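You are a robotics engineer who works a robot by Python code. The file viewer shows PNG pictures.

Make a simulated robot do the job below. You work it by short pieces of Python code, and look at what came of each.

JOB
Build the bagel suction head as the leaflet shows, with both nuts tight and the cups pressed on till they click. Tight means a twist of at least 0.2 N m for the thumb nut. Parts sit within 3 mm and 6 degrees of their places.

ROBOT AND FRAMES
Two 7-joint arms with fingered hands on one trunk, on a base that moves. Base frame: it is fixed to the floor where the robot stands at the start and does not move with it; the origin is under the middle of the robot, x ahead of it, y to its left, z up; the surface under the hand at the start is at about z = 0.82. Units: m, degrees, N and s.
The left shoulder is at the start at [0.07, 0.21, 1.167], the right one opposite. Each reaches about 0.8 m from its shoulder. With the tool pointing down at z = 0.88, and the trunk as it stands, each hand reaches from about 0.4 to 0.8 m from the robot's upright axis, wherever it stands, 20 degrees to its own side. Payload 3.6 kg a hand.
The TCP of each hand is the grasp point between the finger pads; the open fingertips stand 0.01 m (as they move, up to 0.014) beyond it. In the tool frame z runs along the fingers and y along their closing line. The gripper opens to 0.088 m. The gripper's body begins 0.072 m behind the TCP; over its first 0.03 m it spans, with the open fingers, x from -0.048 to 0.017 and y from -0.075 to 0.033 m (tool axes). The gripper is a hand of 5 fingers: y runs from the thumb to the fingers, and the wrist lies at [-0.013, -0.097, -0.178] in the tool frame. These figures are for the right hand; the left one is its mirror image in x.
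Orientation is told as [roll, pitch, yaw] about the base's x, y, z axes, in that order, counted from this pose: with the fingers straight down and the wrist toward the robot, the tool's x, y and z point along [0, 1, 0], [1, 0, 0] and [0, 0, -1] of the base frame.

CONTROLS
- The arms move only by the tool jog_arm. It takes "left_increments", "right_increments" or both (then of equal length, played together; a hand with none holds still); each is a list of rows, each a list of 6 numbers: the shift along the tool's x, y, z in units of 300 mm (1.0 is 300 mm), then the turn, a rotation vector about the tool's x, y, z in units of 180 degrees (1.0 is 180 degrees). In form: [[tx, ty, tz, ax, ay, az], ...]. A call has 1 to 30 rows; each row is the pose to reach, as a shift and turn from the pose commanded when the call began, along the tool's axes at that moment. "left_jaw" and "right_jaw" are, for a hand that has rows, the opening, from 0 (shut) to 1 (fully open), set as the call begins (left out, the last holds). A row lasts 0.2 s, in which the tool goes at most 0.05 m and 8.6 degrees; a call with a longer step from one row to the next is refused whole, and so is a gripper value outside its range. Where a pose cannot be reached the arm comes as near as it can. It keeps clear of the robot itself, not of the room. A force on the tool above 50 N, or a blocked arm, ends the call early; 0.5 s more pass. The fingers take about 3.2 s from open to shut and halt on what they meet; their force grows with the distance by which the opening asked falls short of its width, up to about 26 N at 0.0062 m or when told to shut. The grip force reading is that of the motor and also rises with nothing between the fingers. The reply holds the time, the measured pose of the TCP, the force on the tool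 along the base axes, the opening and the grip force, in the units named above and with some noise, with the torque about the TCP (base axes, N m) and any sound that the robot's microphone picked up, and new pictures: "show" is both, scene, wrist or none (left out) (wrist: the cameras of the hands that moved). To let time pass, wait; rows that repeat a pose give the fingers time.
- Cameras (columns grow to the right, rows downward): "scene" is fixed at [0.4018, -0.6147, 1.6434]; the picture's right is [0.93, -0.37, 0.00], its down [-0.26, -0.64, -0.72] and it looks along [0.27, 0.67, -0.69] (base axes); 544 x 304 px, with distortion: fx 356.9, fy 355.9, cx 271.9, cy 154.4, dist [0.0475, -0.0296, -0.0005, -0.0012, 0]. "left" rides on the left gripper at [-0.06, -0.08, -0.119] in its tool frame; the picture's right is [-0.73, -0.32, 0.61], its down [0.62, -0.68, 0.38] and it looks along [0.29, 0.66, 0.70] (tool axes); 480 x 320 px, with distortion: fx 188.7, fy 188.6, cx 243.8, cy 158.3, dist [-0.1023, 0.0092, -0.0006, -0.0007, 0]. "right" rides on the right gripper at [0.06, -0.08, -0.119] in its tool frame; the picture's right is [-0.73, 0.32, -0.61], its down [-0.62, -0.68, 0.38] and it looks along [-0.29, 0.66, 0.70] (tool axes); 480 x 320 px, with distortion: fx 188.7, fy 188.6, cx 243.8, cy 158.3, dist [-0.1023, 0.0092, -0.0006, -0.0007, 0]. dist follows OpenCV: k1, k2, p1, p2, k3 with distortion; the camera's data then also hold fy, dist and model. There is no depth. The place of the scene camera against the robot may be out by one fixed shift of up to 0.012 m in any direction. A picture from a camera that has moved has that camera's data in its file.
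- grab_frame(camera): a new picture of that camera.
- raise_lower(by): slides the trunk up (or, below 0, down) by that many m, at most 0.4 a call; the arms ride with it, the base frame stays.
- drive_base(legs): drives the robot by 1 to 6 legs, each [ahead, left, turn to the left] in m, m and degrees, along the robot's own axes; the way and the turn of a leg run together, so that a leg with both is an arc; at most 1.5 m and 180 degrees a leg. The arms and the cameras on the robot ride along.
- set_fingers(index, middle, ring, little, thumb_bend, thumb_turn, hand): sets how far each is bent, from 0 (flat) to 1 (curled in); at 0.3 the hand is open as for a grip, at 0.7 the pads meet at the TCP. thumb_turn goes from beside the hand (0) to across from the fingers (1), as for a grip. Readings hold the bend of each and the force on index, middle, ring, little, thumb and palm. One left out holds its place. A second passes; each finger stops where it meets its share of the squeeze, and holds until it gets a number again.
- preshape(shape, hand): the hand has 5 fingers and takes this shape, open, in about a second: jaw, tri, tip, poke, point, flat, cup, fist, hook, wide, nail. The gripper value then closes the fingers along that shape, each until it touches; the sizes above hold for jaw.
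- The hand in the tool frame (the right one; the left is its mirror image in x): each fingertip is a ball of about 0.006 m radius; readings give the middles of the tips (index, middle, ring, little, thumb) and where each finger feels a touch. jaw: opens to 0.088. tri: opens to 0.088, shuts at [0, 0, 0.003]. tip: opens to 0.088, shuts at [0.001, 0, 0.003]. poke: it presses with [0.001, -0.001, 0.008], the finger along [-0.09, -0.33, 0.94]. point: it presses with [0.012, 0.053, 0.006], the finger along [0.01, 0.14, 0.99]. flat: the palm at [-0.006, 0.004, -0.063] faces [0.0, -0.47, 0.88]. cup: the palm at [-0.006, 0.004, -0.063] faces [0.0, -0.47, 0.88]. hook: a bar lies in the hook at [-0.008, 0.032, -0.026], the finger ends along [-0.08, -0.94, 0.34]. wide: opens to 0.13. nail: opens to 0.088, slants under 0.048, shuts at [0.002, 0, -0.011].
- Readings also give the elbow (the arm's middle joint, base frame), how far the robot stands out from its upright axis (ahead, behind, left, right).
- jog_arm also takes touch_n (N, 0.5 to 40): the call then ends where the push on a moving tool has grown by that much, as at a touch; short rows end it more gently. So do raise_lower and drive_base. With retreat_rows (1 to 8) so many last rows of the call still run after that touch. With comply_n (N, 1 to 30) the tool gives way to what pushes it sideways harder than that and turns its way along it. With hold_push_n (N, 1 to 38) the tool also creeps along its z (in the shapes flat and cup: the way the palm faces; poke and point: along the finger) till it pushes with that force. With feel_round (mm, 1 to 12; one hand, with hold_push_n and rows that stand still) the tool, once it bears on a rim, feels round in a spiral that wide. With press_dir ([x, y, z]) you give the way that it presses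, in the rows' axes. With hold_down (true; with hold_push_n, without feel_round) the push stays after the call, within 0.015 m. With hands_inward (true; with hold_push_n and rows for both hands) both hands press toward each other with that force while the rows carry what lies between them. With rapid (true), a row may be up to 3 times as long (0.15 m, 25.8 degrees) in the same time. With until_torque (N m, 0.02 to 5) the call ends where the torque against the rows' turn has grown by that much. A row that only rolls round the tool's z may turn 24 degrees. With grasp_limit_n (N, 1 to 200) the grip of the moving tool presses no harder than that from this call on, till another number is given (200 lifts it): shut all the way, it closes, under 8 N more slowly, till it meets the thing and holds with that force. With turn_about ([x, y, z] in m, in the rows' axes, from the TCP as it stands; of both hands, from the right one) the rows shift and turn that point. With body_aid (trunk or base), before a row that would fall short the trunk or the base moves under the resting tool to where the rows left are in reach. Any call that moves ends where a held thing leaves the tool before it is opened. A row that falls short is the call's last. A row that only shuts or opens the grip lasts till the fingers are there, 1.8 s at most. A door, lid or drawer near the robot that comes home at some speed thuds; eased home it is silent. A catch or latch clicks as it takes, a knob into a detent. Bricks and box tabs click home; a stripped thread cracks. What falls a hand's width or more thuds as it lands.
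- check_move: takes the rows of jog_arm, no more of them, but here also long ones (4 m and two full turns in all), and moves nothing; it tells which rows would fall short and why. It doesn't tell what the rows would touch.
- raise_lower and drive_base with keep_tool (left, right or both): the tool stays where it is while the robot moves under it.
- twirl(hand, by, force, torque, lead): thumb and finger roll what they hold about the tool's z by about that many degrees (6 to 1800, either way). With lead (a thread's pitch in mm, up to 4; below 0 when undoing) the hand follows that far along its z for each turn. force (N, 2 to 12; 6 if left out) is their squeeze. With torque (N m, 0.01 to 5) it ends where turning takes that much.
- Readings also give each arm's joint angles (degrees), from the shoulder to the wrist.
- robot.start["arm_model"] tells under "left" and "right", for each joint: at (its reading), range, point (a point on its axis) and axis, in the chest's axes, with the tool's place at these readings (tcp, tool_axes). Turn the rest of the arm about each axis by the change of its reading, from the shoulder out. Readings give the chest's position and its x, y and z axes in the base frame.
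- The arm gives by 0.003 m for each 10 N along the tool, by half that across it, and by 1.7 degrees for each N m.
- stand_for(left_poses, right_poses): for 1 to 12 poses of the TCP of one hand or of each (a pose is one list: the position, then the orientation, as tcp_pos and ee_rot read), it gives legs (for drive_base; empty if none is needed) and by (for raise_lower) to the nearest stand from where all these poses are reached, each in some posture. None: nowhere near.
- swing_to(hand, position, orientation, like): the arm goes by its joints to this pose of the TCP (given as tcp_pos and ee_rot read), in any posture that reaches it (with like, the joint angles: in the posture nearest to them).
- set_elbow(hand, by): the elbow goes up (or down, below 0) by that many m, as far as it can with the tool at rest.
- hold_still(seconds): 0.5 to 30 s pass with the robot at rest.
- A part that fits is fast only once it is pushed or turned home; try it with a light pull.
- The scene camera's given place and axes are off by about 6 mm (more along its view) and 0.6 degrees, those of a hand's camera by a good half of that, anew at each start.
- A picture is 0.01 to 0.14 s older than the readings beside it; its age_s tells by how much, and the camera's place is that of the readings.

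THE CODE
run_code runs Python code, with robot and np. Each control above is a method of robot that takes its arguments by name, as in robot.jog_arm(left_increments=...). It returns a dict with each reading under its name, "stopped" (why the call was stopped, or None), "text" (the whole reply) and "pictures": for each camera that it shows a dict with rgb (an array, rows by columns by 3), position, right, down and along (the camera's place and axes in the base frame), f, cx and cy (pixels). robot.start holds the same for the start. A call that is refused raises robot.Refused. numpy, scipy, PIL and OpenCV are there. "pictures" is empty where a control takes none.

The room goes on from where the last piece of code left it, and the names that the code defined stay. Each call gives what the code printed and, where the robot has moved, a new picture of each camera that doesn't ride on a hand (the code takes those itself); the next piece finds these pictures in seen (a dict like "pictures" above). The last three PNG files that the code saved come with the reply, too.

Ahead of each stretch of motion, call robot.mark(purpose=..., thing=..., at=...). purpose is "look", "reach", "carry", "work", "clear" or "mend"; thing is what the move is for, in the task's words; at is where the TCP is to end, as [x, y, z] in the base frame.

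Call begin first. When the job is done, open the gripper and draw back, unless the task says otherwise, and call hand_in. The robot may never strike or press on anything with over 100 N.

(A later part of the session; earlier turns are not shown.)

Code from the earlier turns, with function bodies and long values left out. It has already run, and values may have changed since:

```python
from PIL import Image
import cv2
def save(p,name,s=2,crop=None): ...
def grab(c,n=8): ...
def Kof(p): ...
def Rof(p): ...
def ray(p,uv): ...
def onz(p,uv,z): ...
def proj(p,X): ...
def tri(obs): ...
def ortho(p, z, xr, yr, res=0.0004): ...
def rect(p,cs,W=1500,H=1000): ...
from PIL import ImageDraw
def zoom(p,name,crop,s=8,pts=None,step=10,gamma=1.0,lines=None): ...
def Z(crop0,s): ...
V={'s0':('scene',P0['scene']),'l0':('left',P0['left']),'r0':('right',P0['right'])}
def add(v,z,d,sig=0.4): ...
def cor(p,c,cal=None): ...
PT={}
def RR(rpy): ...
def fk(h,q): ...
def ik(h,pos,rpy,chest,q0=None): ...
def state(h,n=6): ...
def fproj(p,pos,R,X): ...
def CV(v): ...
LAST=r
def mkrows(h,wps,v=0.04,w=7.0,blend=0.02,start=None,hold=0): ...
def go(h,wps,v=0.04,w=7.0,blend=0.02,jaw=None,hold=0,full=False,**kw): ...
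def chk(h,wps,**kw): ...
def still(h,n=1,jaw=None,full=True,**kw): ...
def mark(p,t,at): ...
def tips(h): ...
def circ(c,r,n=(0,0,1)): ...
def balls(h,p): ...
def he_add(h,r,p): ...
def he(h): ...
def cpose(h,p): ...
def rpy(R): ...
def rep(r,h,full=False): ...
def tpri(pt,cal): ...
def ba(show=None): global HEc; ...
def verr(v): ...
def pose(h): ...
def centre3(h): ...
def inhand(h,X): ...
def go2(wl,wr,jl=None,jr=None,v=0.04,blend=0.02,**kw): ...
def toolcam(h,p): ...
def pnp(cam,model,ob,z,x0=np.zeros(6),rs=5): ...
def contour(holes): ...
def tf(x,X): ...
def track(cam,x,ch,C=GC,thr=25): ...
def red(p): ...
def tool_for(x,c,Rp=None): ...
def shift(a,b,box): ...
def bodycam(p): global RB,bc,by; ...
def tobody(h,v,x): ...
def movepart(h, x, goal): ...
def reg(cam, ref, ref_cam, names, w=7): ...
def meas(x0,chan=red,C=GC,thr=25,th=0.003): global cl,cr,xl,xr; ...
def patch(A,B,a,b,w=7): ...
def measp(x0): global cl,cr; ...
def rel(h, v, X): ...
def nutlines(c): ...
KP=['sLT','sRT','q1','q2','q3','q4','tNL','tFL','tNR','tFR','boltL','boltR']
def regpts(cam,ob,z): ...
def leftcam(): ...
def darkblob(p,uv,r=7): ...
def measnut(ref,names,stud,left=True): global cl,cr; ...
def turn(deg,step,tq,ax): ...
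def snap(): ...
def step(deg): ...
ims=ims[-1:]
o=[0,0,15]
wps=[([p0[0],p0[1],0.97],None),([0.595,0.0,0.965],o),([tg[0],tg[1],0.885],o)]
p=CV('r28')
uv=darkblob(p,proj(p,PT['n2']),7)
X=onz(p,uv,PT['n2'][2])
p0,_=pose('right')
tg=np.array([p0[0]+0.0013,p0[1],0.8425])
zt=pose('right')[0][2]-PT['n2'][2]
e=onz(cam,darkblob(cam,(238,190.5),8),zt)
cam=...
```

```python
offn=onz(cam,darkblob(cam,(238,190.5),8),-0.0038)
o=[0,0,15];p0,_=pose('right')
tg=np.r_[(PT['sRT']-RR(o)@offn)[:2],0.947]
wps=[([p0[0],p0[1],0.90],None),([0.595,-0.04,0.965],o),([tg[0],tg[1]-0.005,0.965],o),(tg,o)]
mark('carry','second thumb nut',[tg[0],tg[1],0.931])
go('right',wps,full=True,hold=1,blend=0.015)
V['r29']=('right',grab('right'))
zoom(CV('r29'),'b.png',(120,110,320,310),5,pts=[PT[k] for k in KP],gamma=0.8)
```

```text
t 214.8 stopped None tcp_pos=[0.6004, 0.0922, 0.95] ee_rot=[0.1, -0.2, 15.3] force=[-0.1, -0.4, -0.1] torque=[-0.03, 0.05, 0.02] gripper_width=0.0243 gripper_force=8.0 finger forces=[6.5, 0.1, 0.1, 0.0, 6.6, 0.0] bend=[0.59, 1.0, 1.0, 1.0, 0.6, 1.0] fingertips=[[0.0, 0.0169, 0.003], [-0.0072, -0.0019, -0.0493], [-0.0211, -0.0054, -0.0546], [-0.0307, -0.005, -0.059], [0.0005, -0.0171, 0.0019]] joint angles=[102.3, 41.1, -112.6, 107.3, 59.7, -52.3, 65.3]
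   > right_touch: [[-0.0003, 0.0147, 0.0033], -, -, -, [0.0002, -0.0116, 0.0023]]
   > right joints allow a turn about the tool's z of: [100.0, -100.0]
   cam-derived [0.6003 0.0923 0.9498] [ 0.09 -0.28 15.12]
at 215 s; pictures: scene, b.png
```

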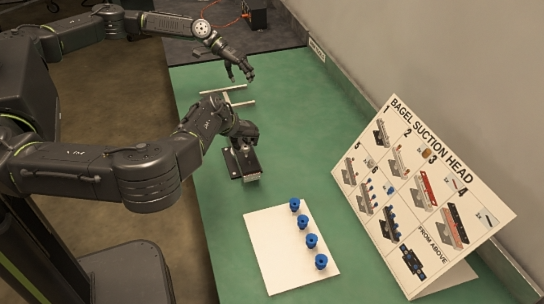

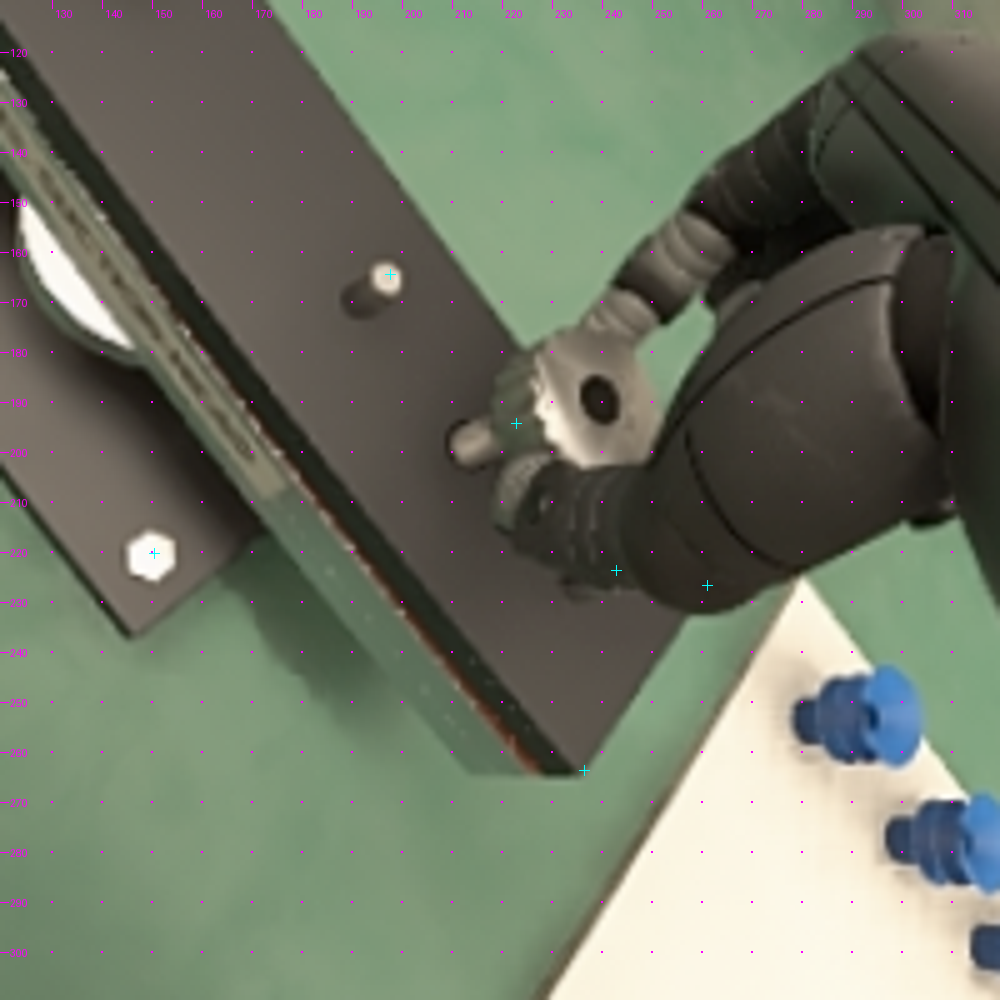

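```python
z=Z((120,110),5);ob=dict(q3=(387,279),boltR=(151,556),tNR=(579,777));add('r29',z,ob,0.5)
refR=regpts(CV('r29'),ob,z)
print('stud base',(onz(refR,z(468,444),0.912)-PT['sRT'])*1000)
d=measnut(refR,['q3','boltR','tNR'],'sRT',False)
p0,_=pose('right')
go('right',[(p0+[-d[0]*0.8,-d[1]*0.8,-0.004],None)],v=0.006)
d=measnut(refR,['q3','boltR','tNR'],'sRT',False)
if np.hypot(*d[:2])<0.0016:
    p0,_=pose('right');a=p0+[-d[0]*0.8,-d[1]*0.8,-0.002]
    go('right',[(a,None),([a[0],a[1],0.928],None)],v=0.003,blend=0.0005,touch_n=3,full=True)
    d=measnut(refR,['q3','boltR','tNR'],'sRT',False)
```

```text
reg [1.1 0.1 0.4] [-0.3  0.  -0.   0.3  0.3 -0.3]
stud base [  0.5771   0.6143 -16.1191]
reg 3 [1.1 0.1 0.4] [ 0. -0.  0. -0. -0.  0.]
right [239.604  189.5754] [-0.7157 -1.9498 25.682 ]
t 215.4 stopped None tcp_pos=[0.6021, 0.0924, 0.9442] ee_rot=[0.1, -0.2, 15.3] force=[-0.1, -0.1, -0.8] torque=[-0.01, 0.01, 0.02] gripper_width=0.0216 gripper_force=7.5
   > right_touch: [[0.0009, 0.0132, 0.0032], -, -, -, [-0.0005, -0.0132, 0.0027]]
   > right joints allow a turn about the tool's z of: [100.0, -100.0]
   cam-derived [0.6018 0.0934 0.9434] [ 0.08 -0.26 15.28]
reg 3 [ 0.8 -1.4  1.9] [ 0.2 -0.  -0.  -0.1 -0.1  0.1]
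right [238.7768 189.7951] [-0.6752 -0.9415 20.0871]
t 217.4 stopped stopped in row 7 (right hand): the force on the tool changed by as much as was asked; the commanded pose now lies on the row's line, as far along as the tool got tcp_pos=[0.6031, 0.0942, 0.9324] ee_rot=[0.1, -0.3, 15.3] force=[-0.2, -0.1, 0.4] torque=[0.02, -0.04, -0.02] gripper_width=0.0213 gripper_force=7.3 finger forces=[6.8, 0.0, 0.0, 0.0, 6.2, 0.0] bend=[0.59, 1.0, 1.0, 1.0, 0.61, 1.0] fingertips=[[0.0016, 0.017, 0.0029], [-0.0072, -0.0019, -0.0493], [-0.0212, -0.004, -0.0546], [-0.0307, -0.005, -0.059], [0.0005, -0.0171, 0.0019]] joint angles=[100.8, 40.0, -114.1, 106.2, 57.1, -50.7, 67.2]
   > right_touch: [[0.0006, 0.0133, 0.0031], -, -, -, [0.0002, -0.0124, 0.0032]]
   > right joints allow a turn about the tool's z of: [100.0, -110.0]
   > stopped in row 7 (right hand): the force on the tool changed by as much as was asked; the commanded pose now lies on the row's line, as far along as the tool got
   cam-derived [0.6026 0.0947 0.932 ] [ 0.04 -0.27 15.22]
reg 3 [ 1.  -1.1  0.5] [ 0.   0.1 -0.  -0.2  0.1  0. ]
right [238.9866 190.1856] [ 0.0897 -0.0788  7.8571]
at 217 s; pictures: scene, a.png
```

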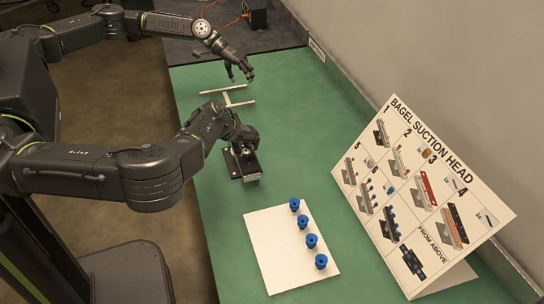

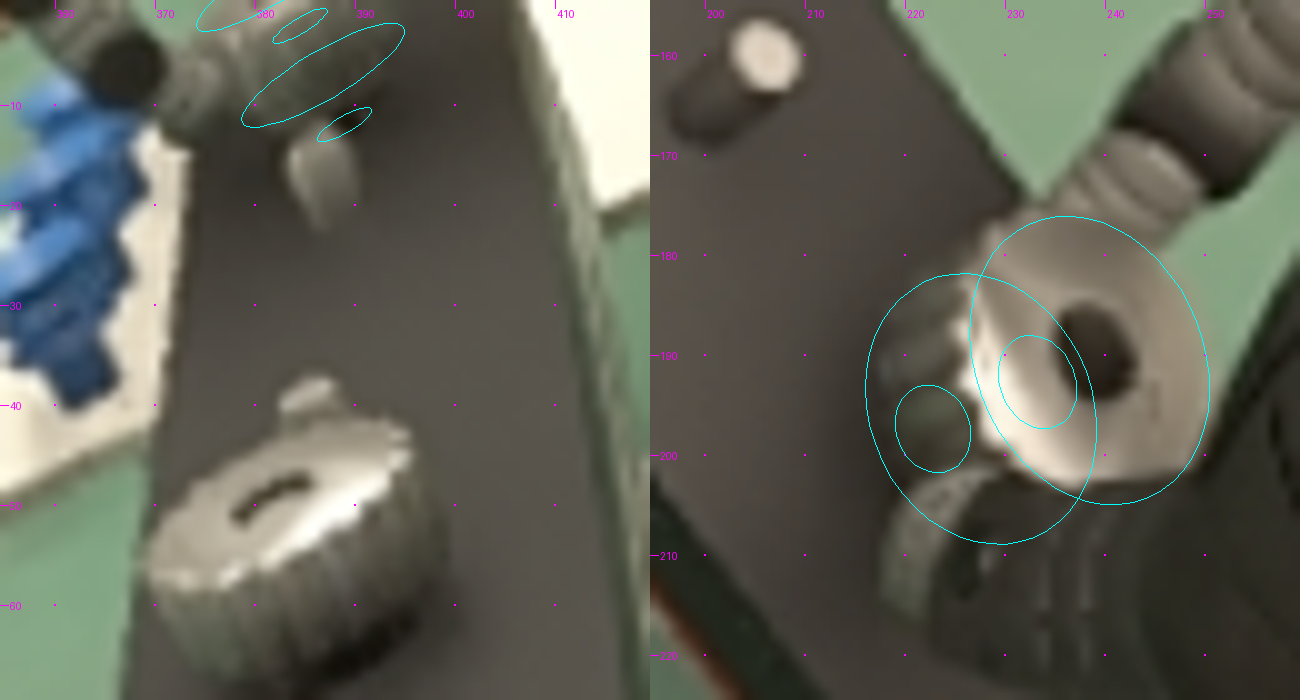

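```python
mark('work','second thumb nut',[0.603,0.094,0.9275])
still('right',2,hold_push_n=3,full=False)
r=rep(robot.twirl(hand='right',by=1200,force=7,lead=1.25),'right',True)
p=grab('right');cr=reg(cor(p,'right'),refR,refR,['q3','boltR','tNR'],6)
zoom(cr,'a.png',(190,145,280,235),8,lines=nutlines(PT['sRT']+[0,0,0.002]))
```

```text
t 218.4 stopped None tcp_pos=[0.6025, 0.094, 0.9305] ee_rot=[0.0, -0.2, 15.0] force=[-0.7, -0.6, 1.9] torque=[0.0, -0.04, 0.03] gripper_width=0.0225 gripper_force=8.0
   > right_mean force: [-0.38, -0.65, 1.68]
   > right_touch: [[-0.0004, 0.0131, 0.0029], -, -, -, [0.0, -0.0127, 0.002]]
   > right joints allow a turn about the tool's z of: [100.0, -110.0]
   cam-derived [0.6033 0.0945 0.9301] [ 0.13 -0.23 14.95]
t 275.8 stopped it turns too hard, or the strokes slip, at about 0.18 N m tcp_pos=[0.6035, 0.0952, 0.9257] ee_rot=[0.1, -0.2, 14.8] force=[-0.4, 0.0, 1.0] torque=[-0.02, -0.01, -0.01] gripper_width=0.0311 gripper_force=0.0 finger forces=[0.1, 0.0, 0.0, 0.0, 0.1, 0.0] bend=[0.56, 0.95, 0.97, 0.98, 0.57, 1.0] fingertips=[[0.0023, 0.0211, 0.0036], [-0.0068, -0.0021, -0.0428], [-0.0212, -0.0049, -0.0499], [-0.0318, -0.0064, -0.0541], [-0.0017, -0.0223, 0.0036]] joint angles=[100.0, 39.8, -114.1, 105.9, 56.3, -50.8, 68.0]
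   > fingers rolled: 1174.0
   > strokes: 29
   > stopped: it turns too hard, or the strokes slip, at about 0.18 N m
   cam-derived [0.6034 0.0946 0.9254] [ 0.02 -0.24 14.8 ]
reg 3 [0.2 0.4 1.9] [-0.1  0.  -0.1 -0.1  0.2  0. ]
at 276 s; pictures: scene, a.png
```

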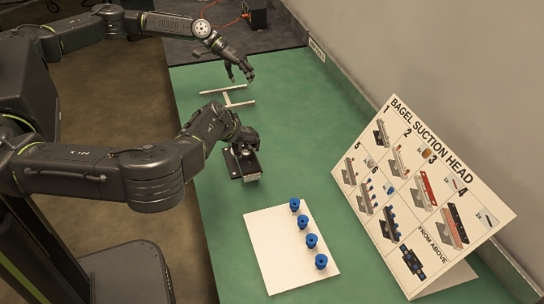

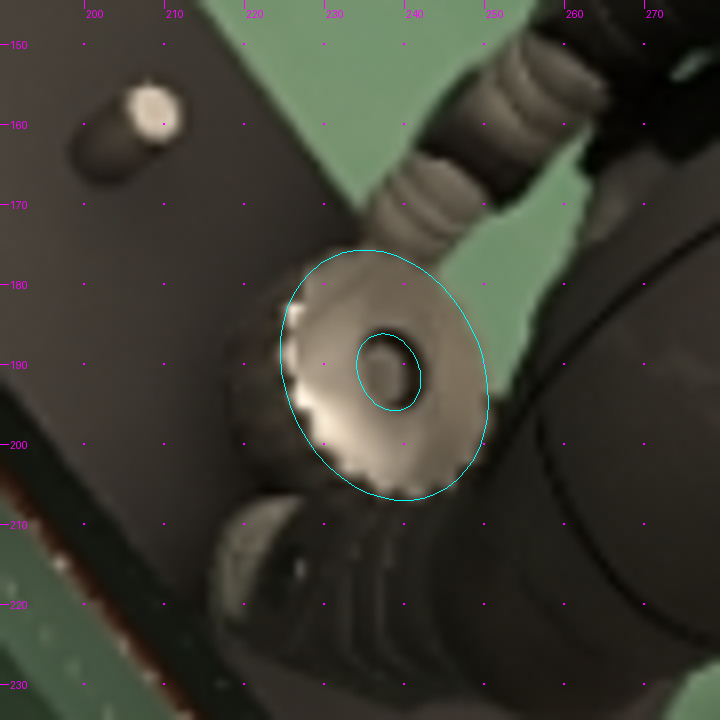

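```python
p0,R=pose('right')
mark('reach','second thumb nut',p0+[0,0,0.001])
go('right',[(p0+[0,0,0.022],None)],v=0.015,jaw=0.45)
rep(robot.preshape(shape='tri',hand='right'),'right')
p1,_=pose('right')
go('right',[(p1-[0,0,0.0215],None)],v=0.008,jaw=0.45,hold=1)
cam=toolcam('right',grab('right'))
zoom(cam,'a.png',(190,145,280,235),8,lines=nutlines([0,-0.001,-0.003]))
```

```text
t 276.9 stopped None tcp_pos=[0.6028, 0.0951, 0.9481] ee_rot=[0.1, -0.2, 14.8] force=[-0.1, -0.2, -0.3] torque=[-0.01, -0.01, 0.0] gripper_width=0.0387 gripper_force=0.1
   > right joints allow a turn about the tool's z of: [100.0, -100.0]
   cam-derived [0.6028 0.0953 0.9481] [ 0.08 -0.22 14.79]
t 277.9 stopped None tcp_pos=[0.6027, 0.0952, 0.9481] ee_rot=[0.1, -0.2, 14.8] force=[-0.4, 0.2, 0.2] torque=[0.0, 0.02, -0.01] gripper_width=0.0838 gripper_force=0.0
   cam-derived [0.6027 0.0954 0.948 ] [ 0.11 -0.22 14.8 ]
t 279.6 stopped None tcp_pos=[0.6042, 0.0945, 0.9274] ee_rot=[0.1, -0.2, 14.8] force=[-0.7, -0.1, -0.7] torque=[0.02, 0.02, 0.0] gripper_width=0.0379 gripper_force=0.2
   > right joints allow a turn about the tool's z of: [100.0, -110.0]
   cam-derived [0.604  0.0945 0.9272] [ 0.06 -0.14 14.7 ]
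at 280 s; pictures: scene, a.png
```

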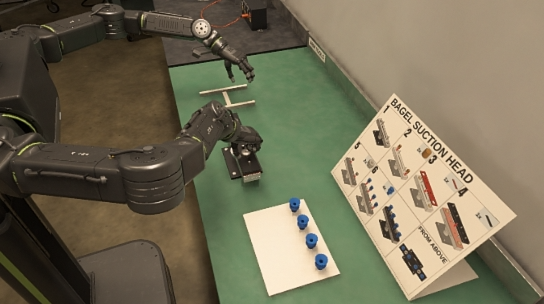

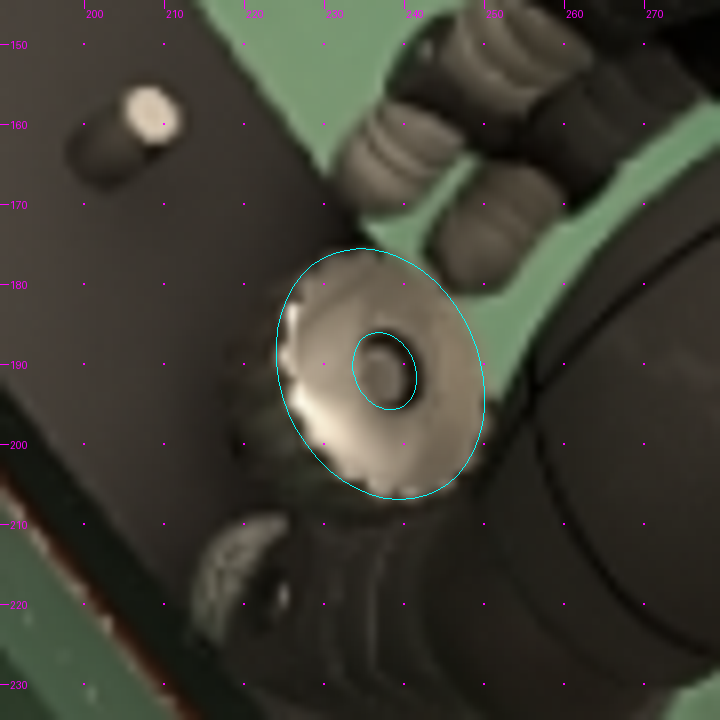

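```python
mark('work','second thumb nut',pose('right')[0])
r=still('right',1,jaw=0,grasp_limit_n=200)
ims=[];tq=[]
def snap(): ims.append(np.array(zoom(toolcam('right',grab('right',4)),None,(212,160,262,215),4)))
def step(deg):
    r=robot.jog_arm(right_increments=[[0,0,0,0,0,deg/180]]);rep(r,'right');snap();return r
snap()
for dg in [5,5,5,5,4,3,3,3]:
    r=step(dg);tq.append(r['right_torque'][2])
    if (len(tq)>1 and np.mean(tq[-2:])>=0.27) or tq[-1]>=0.31 or np.hypot(*r['right_force'][:2])>6.5: break
print(tq)
Image.fromarray(np.hstack(ims)).save('a.png')
```

```text
t 281.4 stopped None tcp_pos=[0.6041, 0.0944, 0.9273] ee_rot=[0.1, -0.1, 14.6] force=[-0.8, 1.7, 0.6] torque=[-0.02, 0.01, 0.0] gripper_width=0.0154 gripper_force=21.3 finger forces=[9.4, 10.4, 0.0, 0.0, 19.5, 0.0] bend=[0.63, 0.62, 0.99, 1.0, 0.6, 1.0] fingertips=[[0.0086, 0.0131, 0.0026], [-0.0058, 0.0152, 0.003], [-0.0208, -0.0057, -0.0504], [-0.0298, -0.0073, -0.056], [0.0023, -0.0167, 0.0019]] joint angles=[99.4, 39.9, -113.2, 105.9, 56.2, -51.3, 67.6]
   > right_mean force: [-0.33, 0.35, 0.13]
   > right_touch: [[0.0081, 0.0107, 0.0036], [-0.0058, 0.0123, 0.003], -, -, [0.0008, -0.0129, 0.0023]]
   > right joints allow a turn about the tool's z of: [100.0, -110.0]
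   cam-derived [0.6039 0.0945 0.9271] [ 0.09 -0.15 14.63]
t 282.2 stopped None tcp_pos=[0.6031, 0.0963, 0.925] ee_rot=[0.1, -0.2, 10.0] force=[0.5, 2.8, -0.5] torque=[0.0, -0.02, 0.06] gripper_width=0.0162 gripper_force=19.1
   > right_touch: [[0.0061, 0.0111, 0.0033], [-0.006, 0.012, 0.0029], -, -, [-0.0013, -0.0125, 0.0022]]
   > right joints allow a turn about the tool's z of: [100.0, -110.0]
   cam-derived [0.6034 0.0958 0.925 ] [ 0.13 -0.19 10.02]
t 282.9 stopped None tcp_pos=[0.6035, 0.0961, 0.9252] ee_rot=[0.1, -0.1, 5.2] force=[0.4, 3.3, 0.2] torque=[0.01, -0.02, 0.05] gripper_width=0.015 gripper_force=26.1
   > right_touch: [[0.0071, 0.0105, 0.0028], [-0.005, 0.0124, 0.0037], -, -, [-0.0014, -0.0137, 0.0019]]
   > right joints allow a turn about the tool's z of: [90.0, -120.0]
   cam-derived [0.6041 0.0954 0.926 ] [ 0.06 -0.07  5.19]
t 283.7 stopped None tcp_pos=[0.6035, 0.0944, 0.9266] ee_rot=[0.1, 0.0, 0.3] force=[2.4, 3.0, -0.1] torque=[0.0, -0.01, 0.03] gripper_width=0.0147 gripper_force=25.8
   > right_touch: [[0.0064, 0.0101, 0.0029], [-0.0025, 0.0134, 0.0025], -, -, [-0.002, -0.0128, 0.0022]]
   > right joints allow a turn about the tool's z of: [90.0, -120.0]
   cam-derived [0.6033 0.094  0.9272] [ 0.15 -0.05  0.32]
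t 284.4 stopped None tcp_pos=[0.6046, 0.0965, 0.9272] ee_rot=[0.1, 0.0, -4.8] force=[1.4, 2.1, 0.7] torque=[-0.01, -0.04, 0.21] gripper_width=0.0151 gripper_force=25.9
   > right_touch: [[0.0073, 0.0095, 0.0026], [-0.0032, 0.0122, 0.003], -, -, [-0.0009, -0.0132, 0.0019]]
   > right joints allow a turn about the tool's z of: [80.0, -130.0]
   cam-derived [0.604  0.0962 0.9266] [ 0.14  0.06 -4.78]
t 285.2 stopped None tcp_pos=[0.6046, 0.0966, 0.9272] ee_rot=[0.1, 0.0, -8.5] force=[0.9, 3.7, 0.8] torque=[-0.01, 0.01, 0.29] gripper_width=0.0149 gripper_force=26.0
   > right_touch: [[0.0076, 0.0105, 0.0029], [-0.0065, 0.013, 0.0036], -, -, [0.0021, -0.0129, 0.0022]]
   > right joints allow a turn about the tool's z of: [80.0, -130.0]
   cam-derived [0.6042 0.0964 0.9271] [ 0.19  0.14 -8.48]
t 286.1 stopped stopped in row 1 (right hand): the held thing left the tool; the commanded pose is now the measured one tcp_pos=[0.6102, 0.0897, 0.9278] ee_rot=[0.0, -0.4, -12.0] force=[11.2, -14.8, 0.0] torque=[-0.12, -0.01, -0.04] gripper_width=0.0045 gripper_force=25.8
   > right_touch: [-, [-0.0041, 0.0018, 0.0061], -, -, -]
   > right joints allow a turn about the tool's z of: [80.0, -130.0]
   > stopped in row 1 (right hand): the held thing left the tool; the commanded pose is now the measured one
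   cam-derived [0.6097 0.0889 0.9277] [ -0.15  -0.34 -11.96]
[0.06, 0.05, 0.03, 0.21, 0.29, -0.04]
at 286 s; pictures: scene, a.png
```

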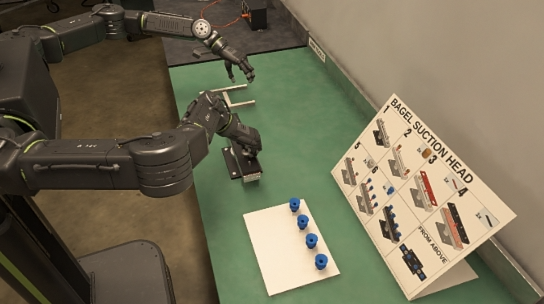

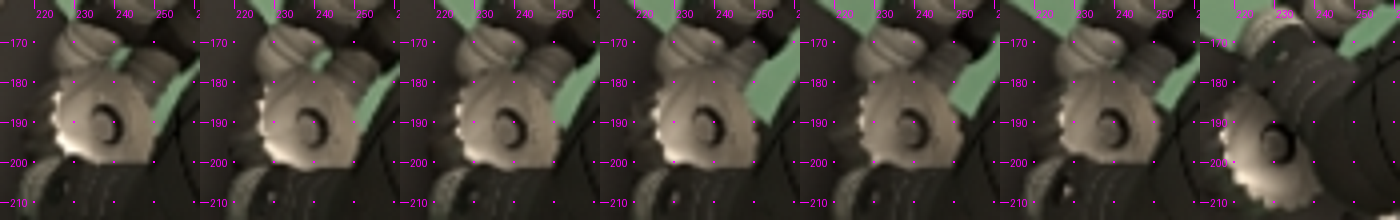

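```python
p0,R=pose('right');o=[0,0,15]
mark('mend','second thumb nut',[0.604,0.0945,0.926])
go('right',[(p0+[0,0,0.022],None)],v=0.012,jaw=0.45,hold=3)
go('right',[([0.604,0.0945,0.945],o)],v=0.012,jaw=0.45,hold=1,full=True)
p=grab('right');cr=reg(cor(p,'right'),refR,refR,['q3','boltR','tNR'],6)
zoom(cr,'a.png',(190,145,280,235),8,lines=nutlines(PT['sRT']+[0,0,0.002]))
```

```text
t 287.9 stopped None tcp_pos=[0.6069, 0.095, 0.948] ee_rot=[0.4, -0.4, -11.5] force=[-0.3, 0.6, 0.8] torque=[-0.01, 0.02, 0.0] gripper_width=0.0401 gripper_force=0.1
   > right_mean force: [0.11, 0.15, -0.06]
   > right joints allow a turn about the tool's z of: [70.0, -130.0]
   cam-derived [0.6065 0.0949 0.9485] [  0.4   -0.41 -11.4 ]
t 290.1 stopped None tcp_pos=[0.6043, 0.0952, 0.9469] ee_rot=[-0.2, 0.0, 14.8] force=[1.0, -0.9, 0.2] torque=[0.0, -0.03, -0.01] gripper_width=0.0401 gripper_force=0.1 finger forces=[0.0, 0.1, 0.1, 0.1, 0.0, 0.1] bend=[0.51, 0.52, 0.95, 0.97, 0.52, 1.0] fingertips=[[0.008, 0.0255, 0.0031], [-0.0072, 0.0253, 0.0026], [-0.0201, -0.0063, -0.0474], [-0.0303, -0.0073, -0.0519], [0.0004, -0.026, 0.0027]] joint angles=[101.8, 40.2, -112.4, 106.3, 59.7, -52.7, 65.5]
   > right joints allow a turn about the tool's z of: [100.0, -100.0]
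   cam-derived [0.6044 0.0949 0.9464] [-0.07 -0.18 14.82]
reg 3 [-0.2  0.3  0.8] [ 0.  -0.  -0.1 -0.1  0.   0. ]
at 290 s; pictures: scene, a.png
```

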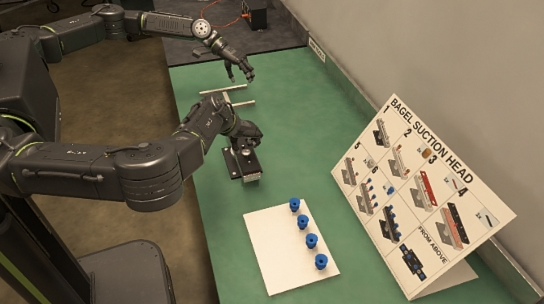

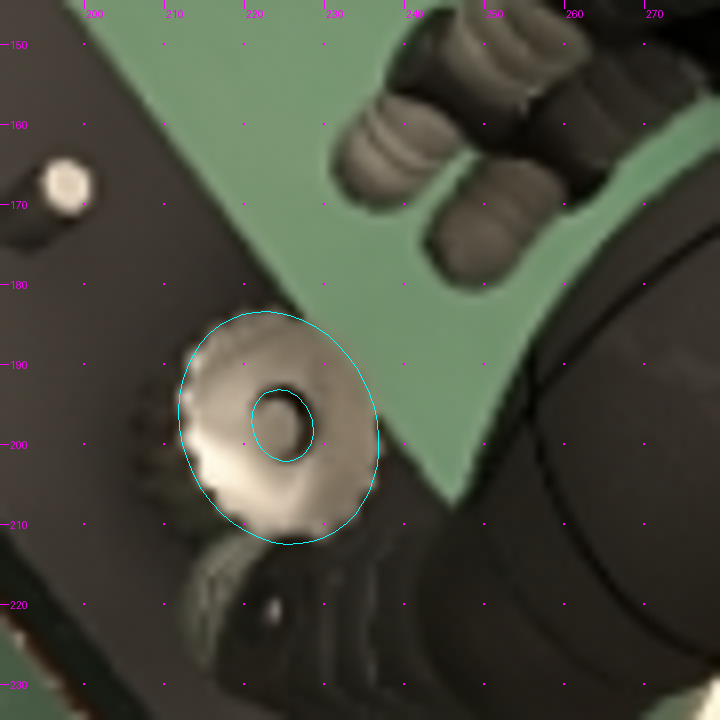

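```python
p0,R=pose('right')
go('right',[(p0+[-0.0004,-0.0011,-0.0205],None)],v=0.008,hold=1)
cam=toolcam('right',grab('right'));a=zoom(cam,'b.png',(190,145,280,235),6,lines=nutlines([0,-0.001,-0.004]))
mark('work','second thumb nut',pose('right')[0])
r=still('right',1,jaw=0,grasp_limit_n=200,full=False)
ims=[];tq=[];snap()
for dg in [5,5,5,3,3,3,3]:
    r=step(dg);tq.append(r['right_torque'][2])
    if tq[-1]>=0.245 or np.hypot(*r['right_force'][:2])>6 or r['stopped']: break
print(tq)
Image.fromarray(np.hstack(ims)).save('a.png')
```

```text
t 291.5 stopped None tcp_pos=[0.6038, 0.0937, 0.9253] ee_rot=[-0.2, 0.0, 14.8] force=[0.5, 0.1, -0.1] torque=[-0.01, 0.02, 0.01] gripper_width=0.0401 gripper_force=0.0
   > right joints allow a turn about the tool's z of: [100.0, -110.0]
   cam-derived [0.6043 0.0946 0.9247] [ 0.03 -0.1  14.84]
t 293.3 stopped None tcp_pos=[0.6022, 0.0941, 0.9241] ee_rot=[0.1, 0.0, 15.0] force=[-2.5, 1.1, 0.3] torque=[0.01, -0.01, 0.09] gripper_width=0.0161 gripper_force=25.5
   > right_mean force: [-0.78, 0.26, 0.1]
   > right_touch: [[0.0058, 0.0127, 0.0027], [-0.0108, 0.0099, 0.0018], -, -, [-0.0014, -0.0133, 0.0024]]
   > right joints allow a turn about the tool's z of: [100.0, -110.0]
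   cam-derived [0.6029 0.0949 0.9249] [-0.01 -0.08 14.99]
t 294.0 stopped None tcp_pos=[0.6033, 0.0923, 0.9254] ee_rot=[0.2, 0.0, 10.1] force=[0.4, -1.7, 0.0] torque=[0.02, -0.06, -0.01] gripper_width=0.0147 gripper_force=26.1
   > right_touch: [[0.0083, 0.0121, 0.0033], [-0.0039, 0.0121, 0.0025], -, -, [-0.0003, -0.0128, 0.0027]]
   > right joints allow a turn about the tool's z of: [100.0, -110.0]
   cam-derived [0.6029 0.0931 0.9253] [ 0.04  0.06 10.19]
t 294.7 stopped None tcp_pos=[0.6038, 0.0948, 0.9245] ee_rot=[0.0, 0.1, 5.0] force=[-0.7, -2.8, 0.4] torque=[-0.01, -0.05, 0.03] gripper_width=0.0147 gripper_force=25.6
   > right_touch: [[0.0087, 0.0104, 0.0024], [-0.0044, 0.0121, 0.0025], -, -, [-0.0005, -0.0128, 0.0019]]
   > right joints allow a turn about the tool's z of: [90.0, -120.0]
   cam-derived [0.604  0.0942 0.925 ] [0.02 0.09 4.98]
t 295.5 stopped None tcp_pos=[0.604, 0.095, 0.9245] ee_rot=[-0.1, 0.2, 0.3] force=[0.5, -2.4, 0.5] torque=[-0.02, -0.05, 0.16] gripper_width=0.0144 gripper_force=26.0
   > right_touch: [[0.0075, 0.0112, 0.0026], [-0.0047, 0.0112, 0.0038], -, -, [-0.0017, -0.0127, 0.002]]
   > right joints allow a turn about the tool's z of: [90.0, -120.0]
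   cam-derived [0.6048 0.0945 0.9248] [0.01 0.13 0.21]
t 296.3 stopped None tcp_pos=[0.6042, 0.0899, 0.9247] ee_rot=[0.0, 0.3, -2.9] force=[-0.1, -7.2, -0.1] torque=[0.03, -0.02, 0.14] gripper_width=0.0153 gripper_force=25.9
   > right_touch: [[0.0038, 0.0133, 0.0026], [-0.005, 0.0089, 0.002], -, -, [0.0008, -0.0137, 0.0019]]
   > right joints allow a turn about the tool's z of: [80.0, -120.0]
   cam-derived [0.6037 0.09   0.9251] [-0.12  0.21 -2.85]
[-0.01, 0.03, 0.16, 0.14]
at 296 s; pictures: scene, b.png, a.png
```

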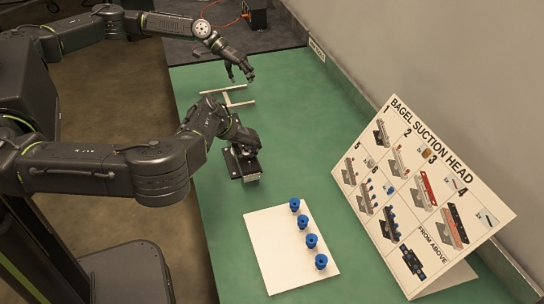

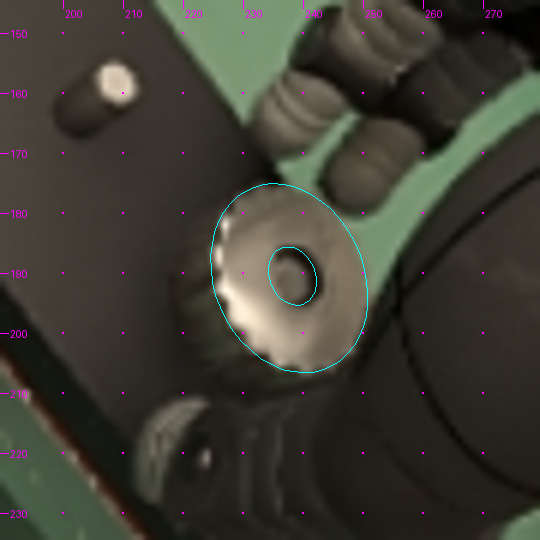

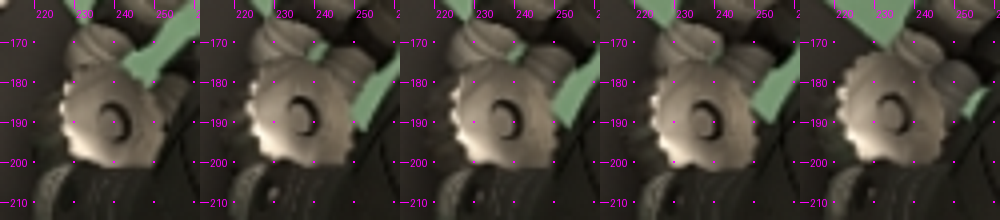

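```python
yaws=[14.99,10.19,4.98,0.21,-2.85];cam=toolcam('right',grab('right'))
def unwrap(img,yaw,s=4,c0=(212,160),zt=-0.0045,ctr=None):
    c=onz(cam,ctr,zt)
    th=np.radians(np.arange(0,360,0.3));rs=np.arange(0.0085,0.0165,0.0001)
    # world angle -> tool
    a=th-np.radians(yaw);X=c+rs[:,None,None]*np.stack([np.sin(a),np.cos(a),0*a],-1)[None]
    uv=(proj(cam,X)-c0+.5)*s-.5
    return cv2.remap(img,uv[...,0].astype(np.float32),uv[...,1].astype(np.float32),cv2.INTER_CUBIC)
g=lambda i:cv2.cvtColor(i,cv2.COLOR_RGB2GRAY)
T=g(ims[0])[98:148,88:136];c00=np.array([112/4+212-.5,123/4+160-.5])
out=[]
for im,y in zip(ims,yaws):
    m=cv2.matchTemplate(g(im),T,cv2.TM_CCOEFF_NORMED);j,i=np.unravel_index(m.argmax(),m.shape);c=c00+[(i-88)/4,(j-98)/4];print(c)
    out.append(unwrap(im,y,ctr=c))
Image.fromarray(np.vstack(out)).resize((1200,800)).save('a.png')
```

```text
[239.5  190.25]
[236.5  188.75]
[237.25 189.5 ]
[237.25 190.  ]
[234.5 188. ]
at 296 s; pictures: a.png
```

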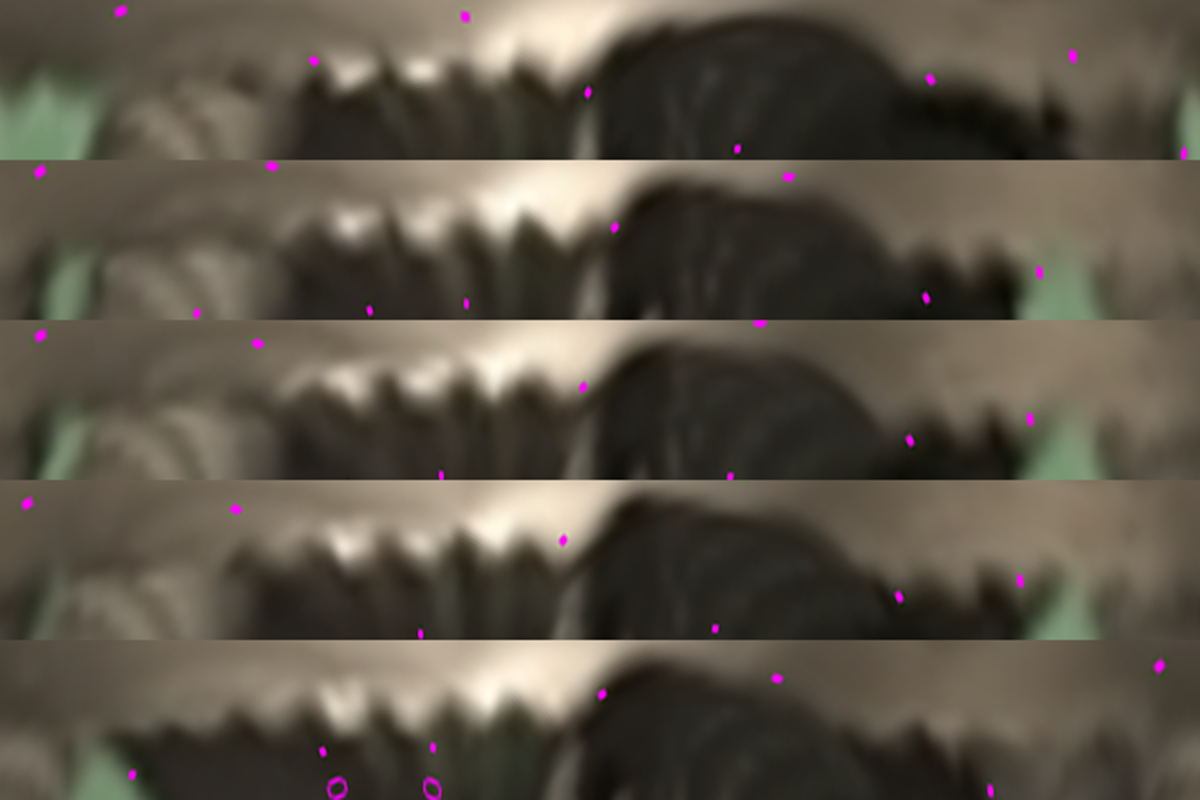

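```python
import os
fs=sorted(os.listdir('.'));print(len(fs),fs[:30],fs[-10:])
print(robot.grab_frame(camera='right')['text'])
print(LAST['right_fingertips'],LAST['right_finger forces'])
```

```text
16 ['.link', '.mark', '.new', '.shown', 'a.png', 'b.png', 'c.png', 'l1.png', 'l2.png', 'l3.png', 'left.png', 'now.json', 'pics', 'printed.txt', 'right.png', 'scene.png'] ['c.png', 'l1.png', 'l2.png', 'l3.png', 'left.png', 'now.json', 'pics', 'printed.txt', 'right.png', 'scene.png']
taken
[[0.002, 0.015, 0.0028], [-0.0076, 0.0109, 0.0024], [-0.0217, -0.0033, -0.0548], [-0.0315, -0.0049, -0.0589], [-0.0001, -0.0174, 0.0025]] [14.9, 9.2, 0.0, 0.0, 24.7, 0.0]
at 296 s; pictures: none, as the robot has not moved
```

```python
fs=sorted(os.listdir('pics'),key=lambda f:os.path.getmtime('pics/'+f));print(len(fs),fs[:6],fs[-12:])
```

```text
2278 ['213_right.png', '738_right.png', '136_right.png', '321_left.json', '1113_right.json', '459_right.png'] ['267_left.json', '212_right.png', '069_right.png', '279_left.json', '636_right.png', '544_right.json', '1083_left.png', '1233_right.json', '1060_left.json', '835_right.png', '501_left.png', '719_right.png']
at 296 s; pictures: none, as the robot has not moved
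```

```python
import json
ids=sorted(int(f.split('_')[0]) for f in os.listdir('pics') if f.endswith('_right.json'))
def load(i):
    j=json.load(open(f'pics/{i:03d}_right.json'));return j
print(load(ids[-1]))
```

```text
{'position': [0.5265, 0.1544, 1.0444], 'right': [0.2889, -0.7398, 0.6076], 'down': [-0.7129, -0.5899, -0.3793], 'along': [0.639, -0.3235, -0.6978], 'f': 188.7, 'cx': 243.8, 'cy': 158.3, 'fy': 188.6, 'dist': [-0.1023, 0.0092, -0.0006, -0.0007, 0], 'model': 'radial', 'age_s': 0.022}
at 296 s; pictures: none, as the robot has not moved
```

```python
G=[]
for i in ids[-190:]:
    j=load(i);key=tuple(j['position']+j['along'])
    if not G or G[-1][0]!=key: G.append((key,j,[]))
    G[-1][2].append(i)
out=[];Tm=None
frames=[]
for key,j,ii in G:
    p={k:(np.array(v) if isinstance(v,list) else v) for k,v in j.items()}
    pp,R=cpose('right',p)
    if np.hypot(*(pp-PT['sRT'])[:2])>0.012 or len(ii)<3: continue
    p['rgb']=np.mean([np.array(Image.open(f'pics/{i:03d}_right.png').convert('RGB')) for i in ii],0).astype(np.uint8)
    frames.append((ii[0],p,pp,rpy(R)[2]))
C=PT['sRT']+[0,0,0.002]
def rim(p,ref,C):
    uv=patch(ref,p,proj(ref,C),proj(p,C),6)
    if uv is None: uv=proj(p,C)
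    c=onz(p,uv,C[2]);th=np.radians(np.arange(0,360,0.3));rs=np.arange(0.0095,0.0155,0.0001)
    X=c+rs[:,None,None]*np.stack([np.cos(th),np.sin(th),0*th],-1)[None];u=proj(p,X).astype(np.float32)
    return cv2.remap(p['rgb'],u[...,0],u[...,1],cv2.INTER_CUBIC)
for i,p,pp,y in frames:
    im=Image.fromarray(rim(p,cr,C));ImageDraw.Draw(im).text((640,20),f'{i} yaw {y:.1f} z {pp[2]:.3f}',fill=(0,255,255));out.append(np.array(im))
Image.fromarray(np.vstack(out)).save('a.png')
```

```text
at 296 s; pictures: a.png
```

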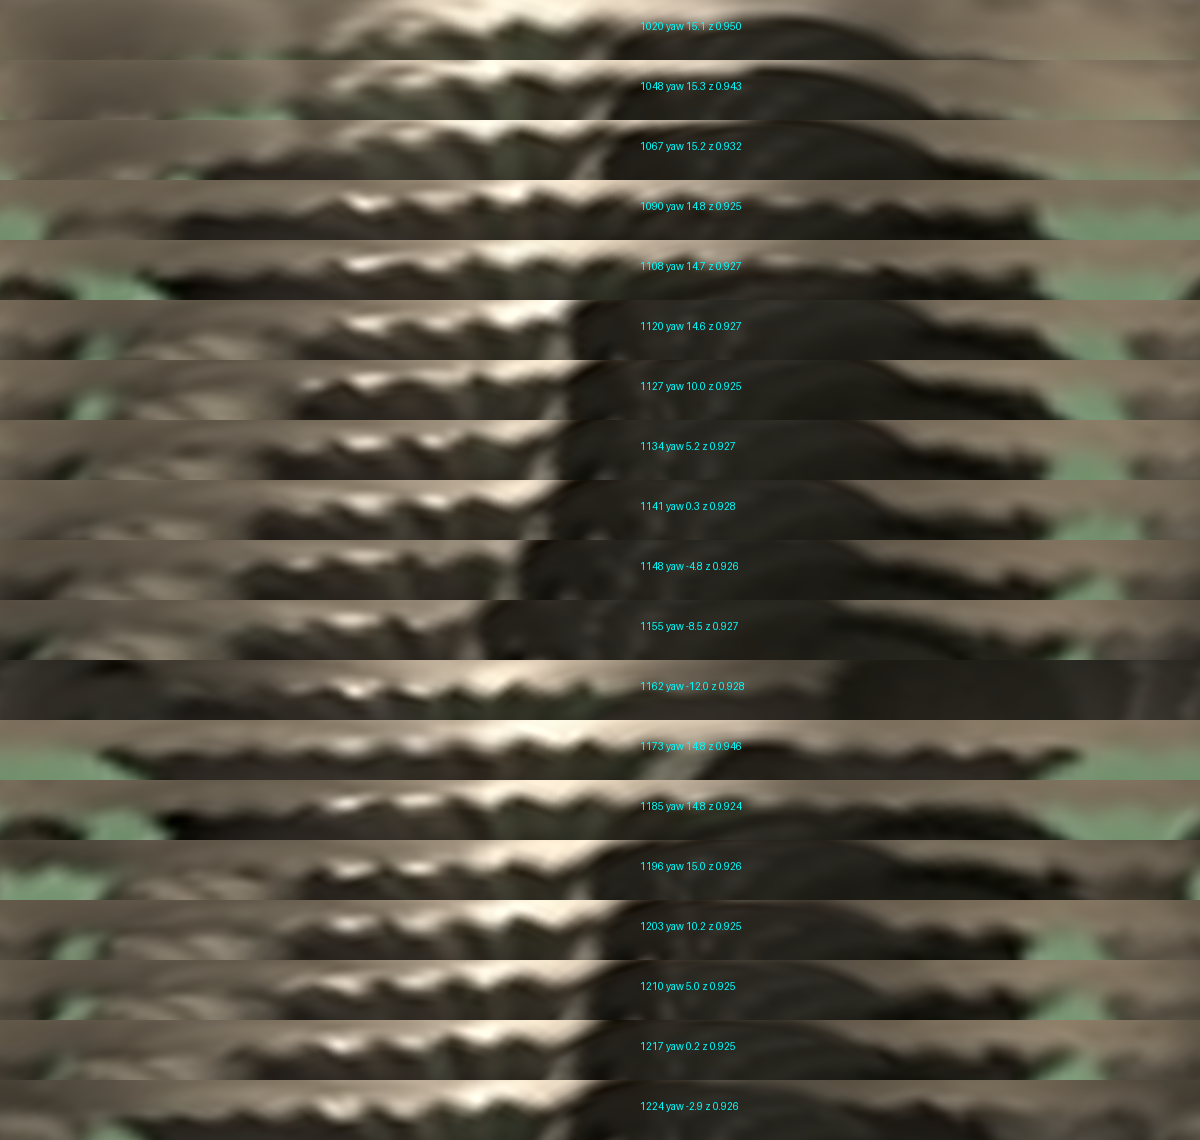

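```python
mark('clear','second thumb nut',[0.604,0.094,0.965])
still('right',1,jaw=0.5,full=False)
p=grab('right');Image.fromarray(np.vstack([out[-1],rim(p,cr,C)])).save('b.png')
prof=[(0,.015),(.008,.010),(.012,.0125),(.024,.0125),(.026,.007),(.0367,.007)]
def cuplines(c,n=(0,0,-1)): return [circ(np.array(c)+np.array(n)*h,r,n) for h,r in prof]
ims=[]
for v,k in [('r3','c1'),('r8','c3'),('r29','c1')]:
    c=CV(v) if v!='r29' else refR
    u,w=proj(c,PT[k]-[0,0,0.016]).round().astype(int)
    ims.append(np.vstack([zoom(c,None,(u-25,w-25,u+25,w+25),10,gamma=0.7),zoom(c,None,(u-25,w-25,u+25,w+25),10,gamma=0.7,lines=cuplines(PT[k]))]))
Image.fromarray(np.hstack(ims)).save('a.png')
```

```text
t 298.4 stopped None tcp_pos=[0.604, 0.093, 0.9259] ee_rot=[0.0, 0.3, -2.9] force=[0.0, -0.5, 1.0] torque=[0.01, -0.02, 0.02] gripper_width=0.0441 gripper_force=0.1
   > right_mean force: [-0.08, -1.96, 0.16]
   > right joints allow a turn about the tool's z of: [80.0, -120.0]
   cam-derived [0.6041 0.0922 0.9256] [-0.1   0.34 -2.92]
at 298 s; pictures: scene, b.png, a.png
```

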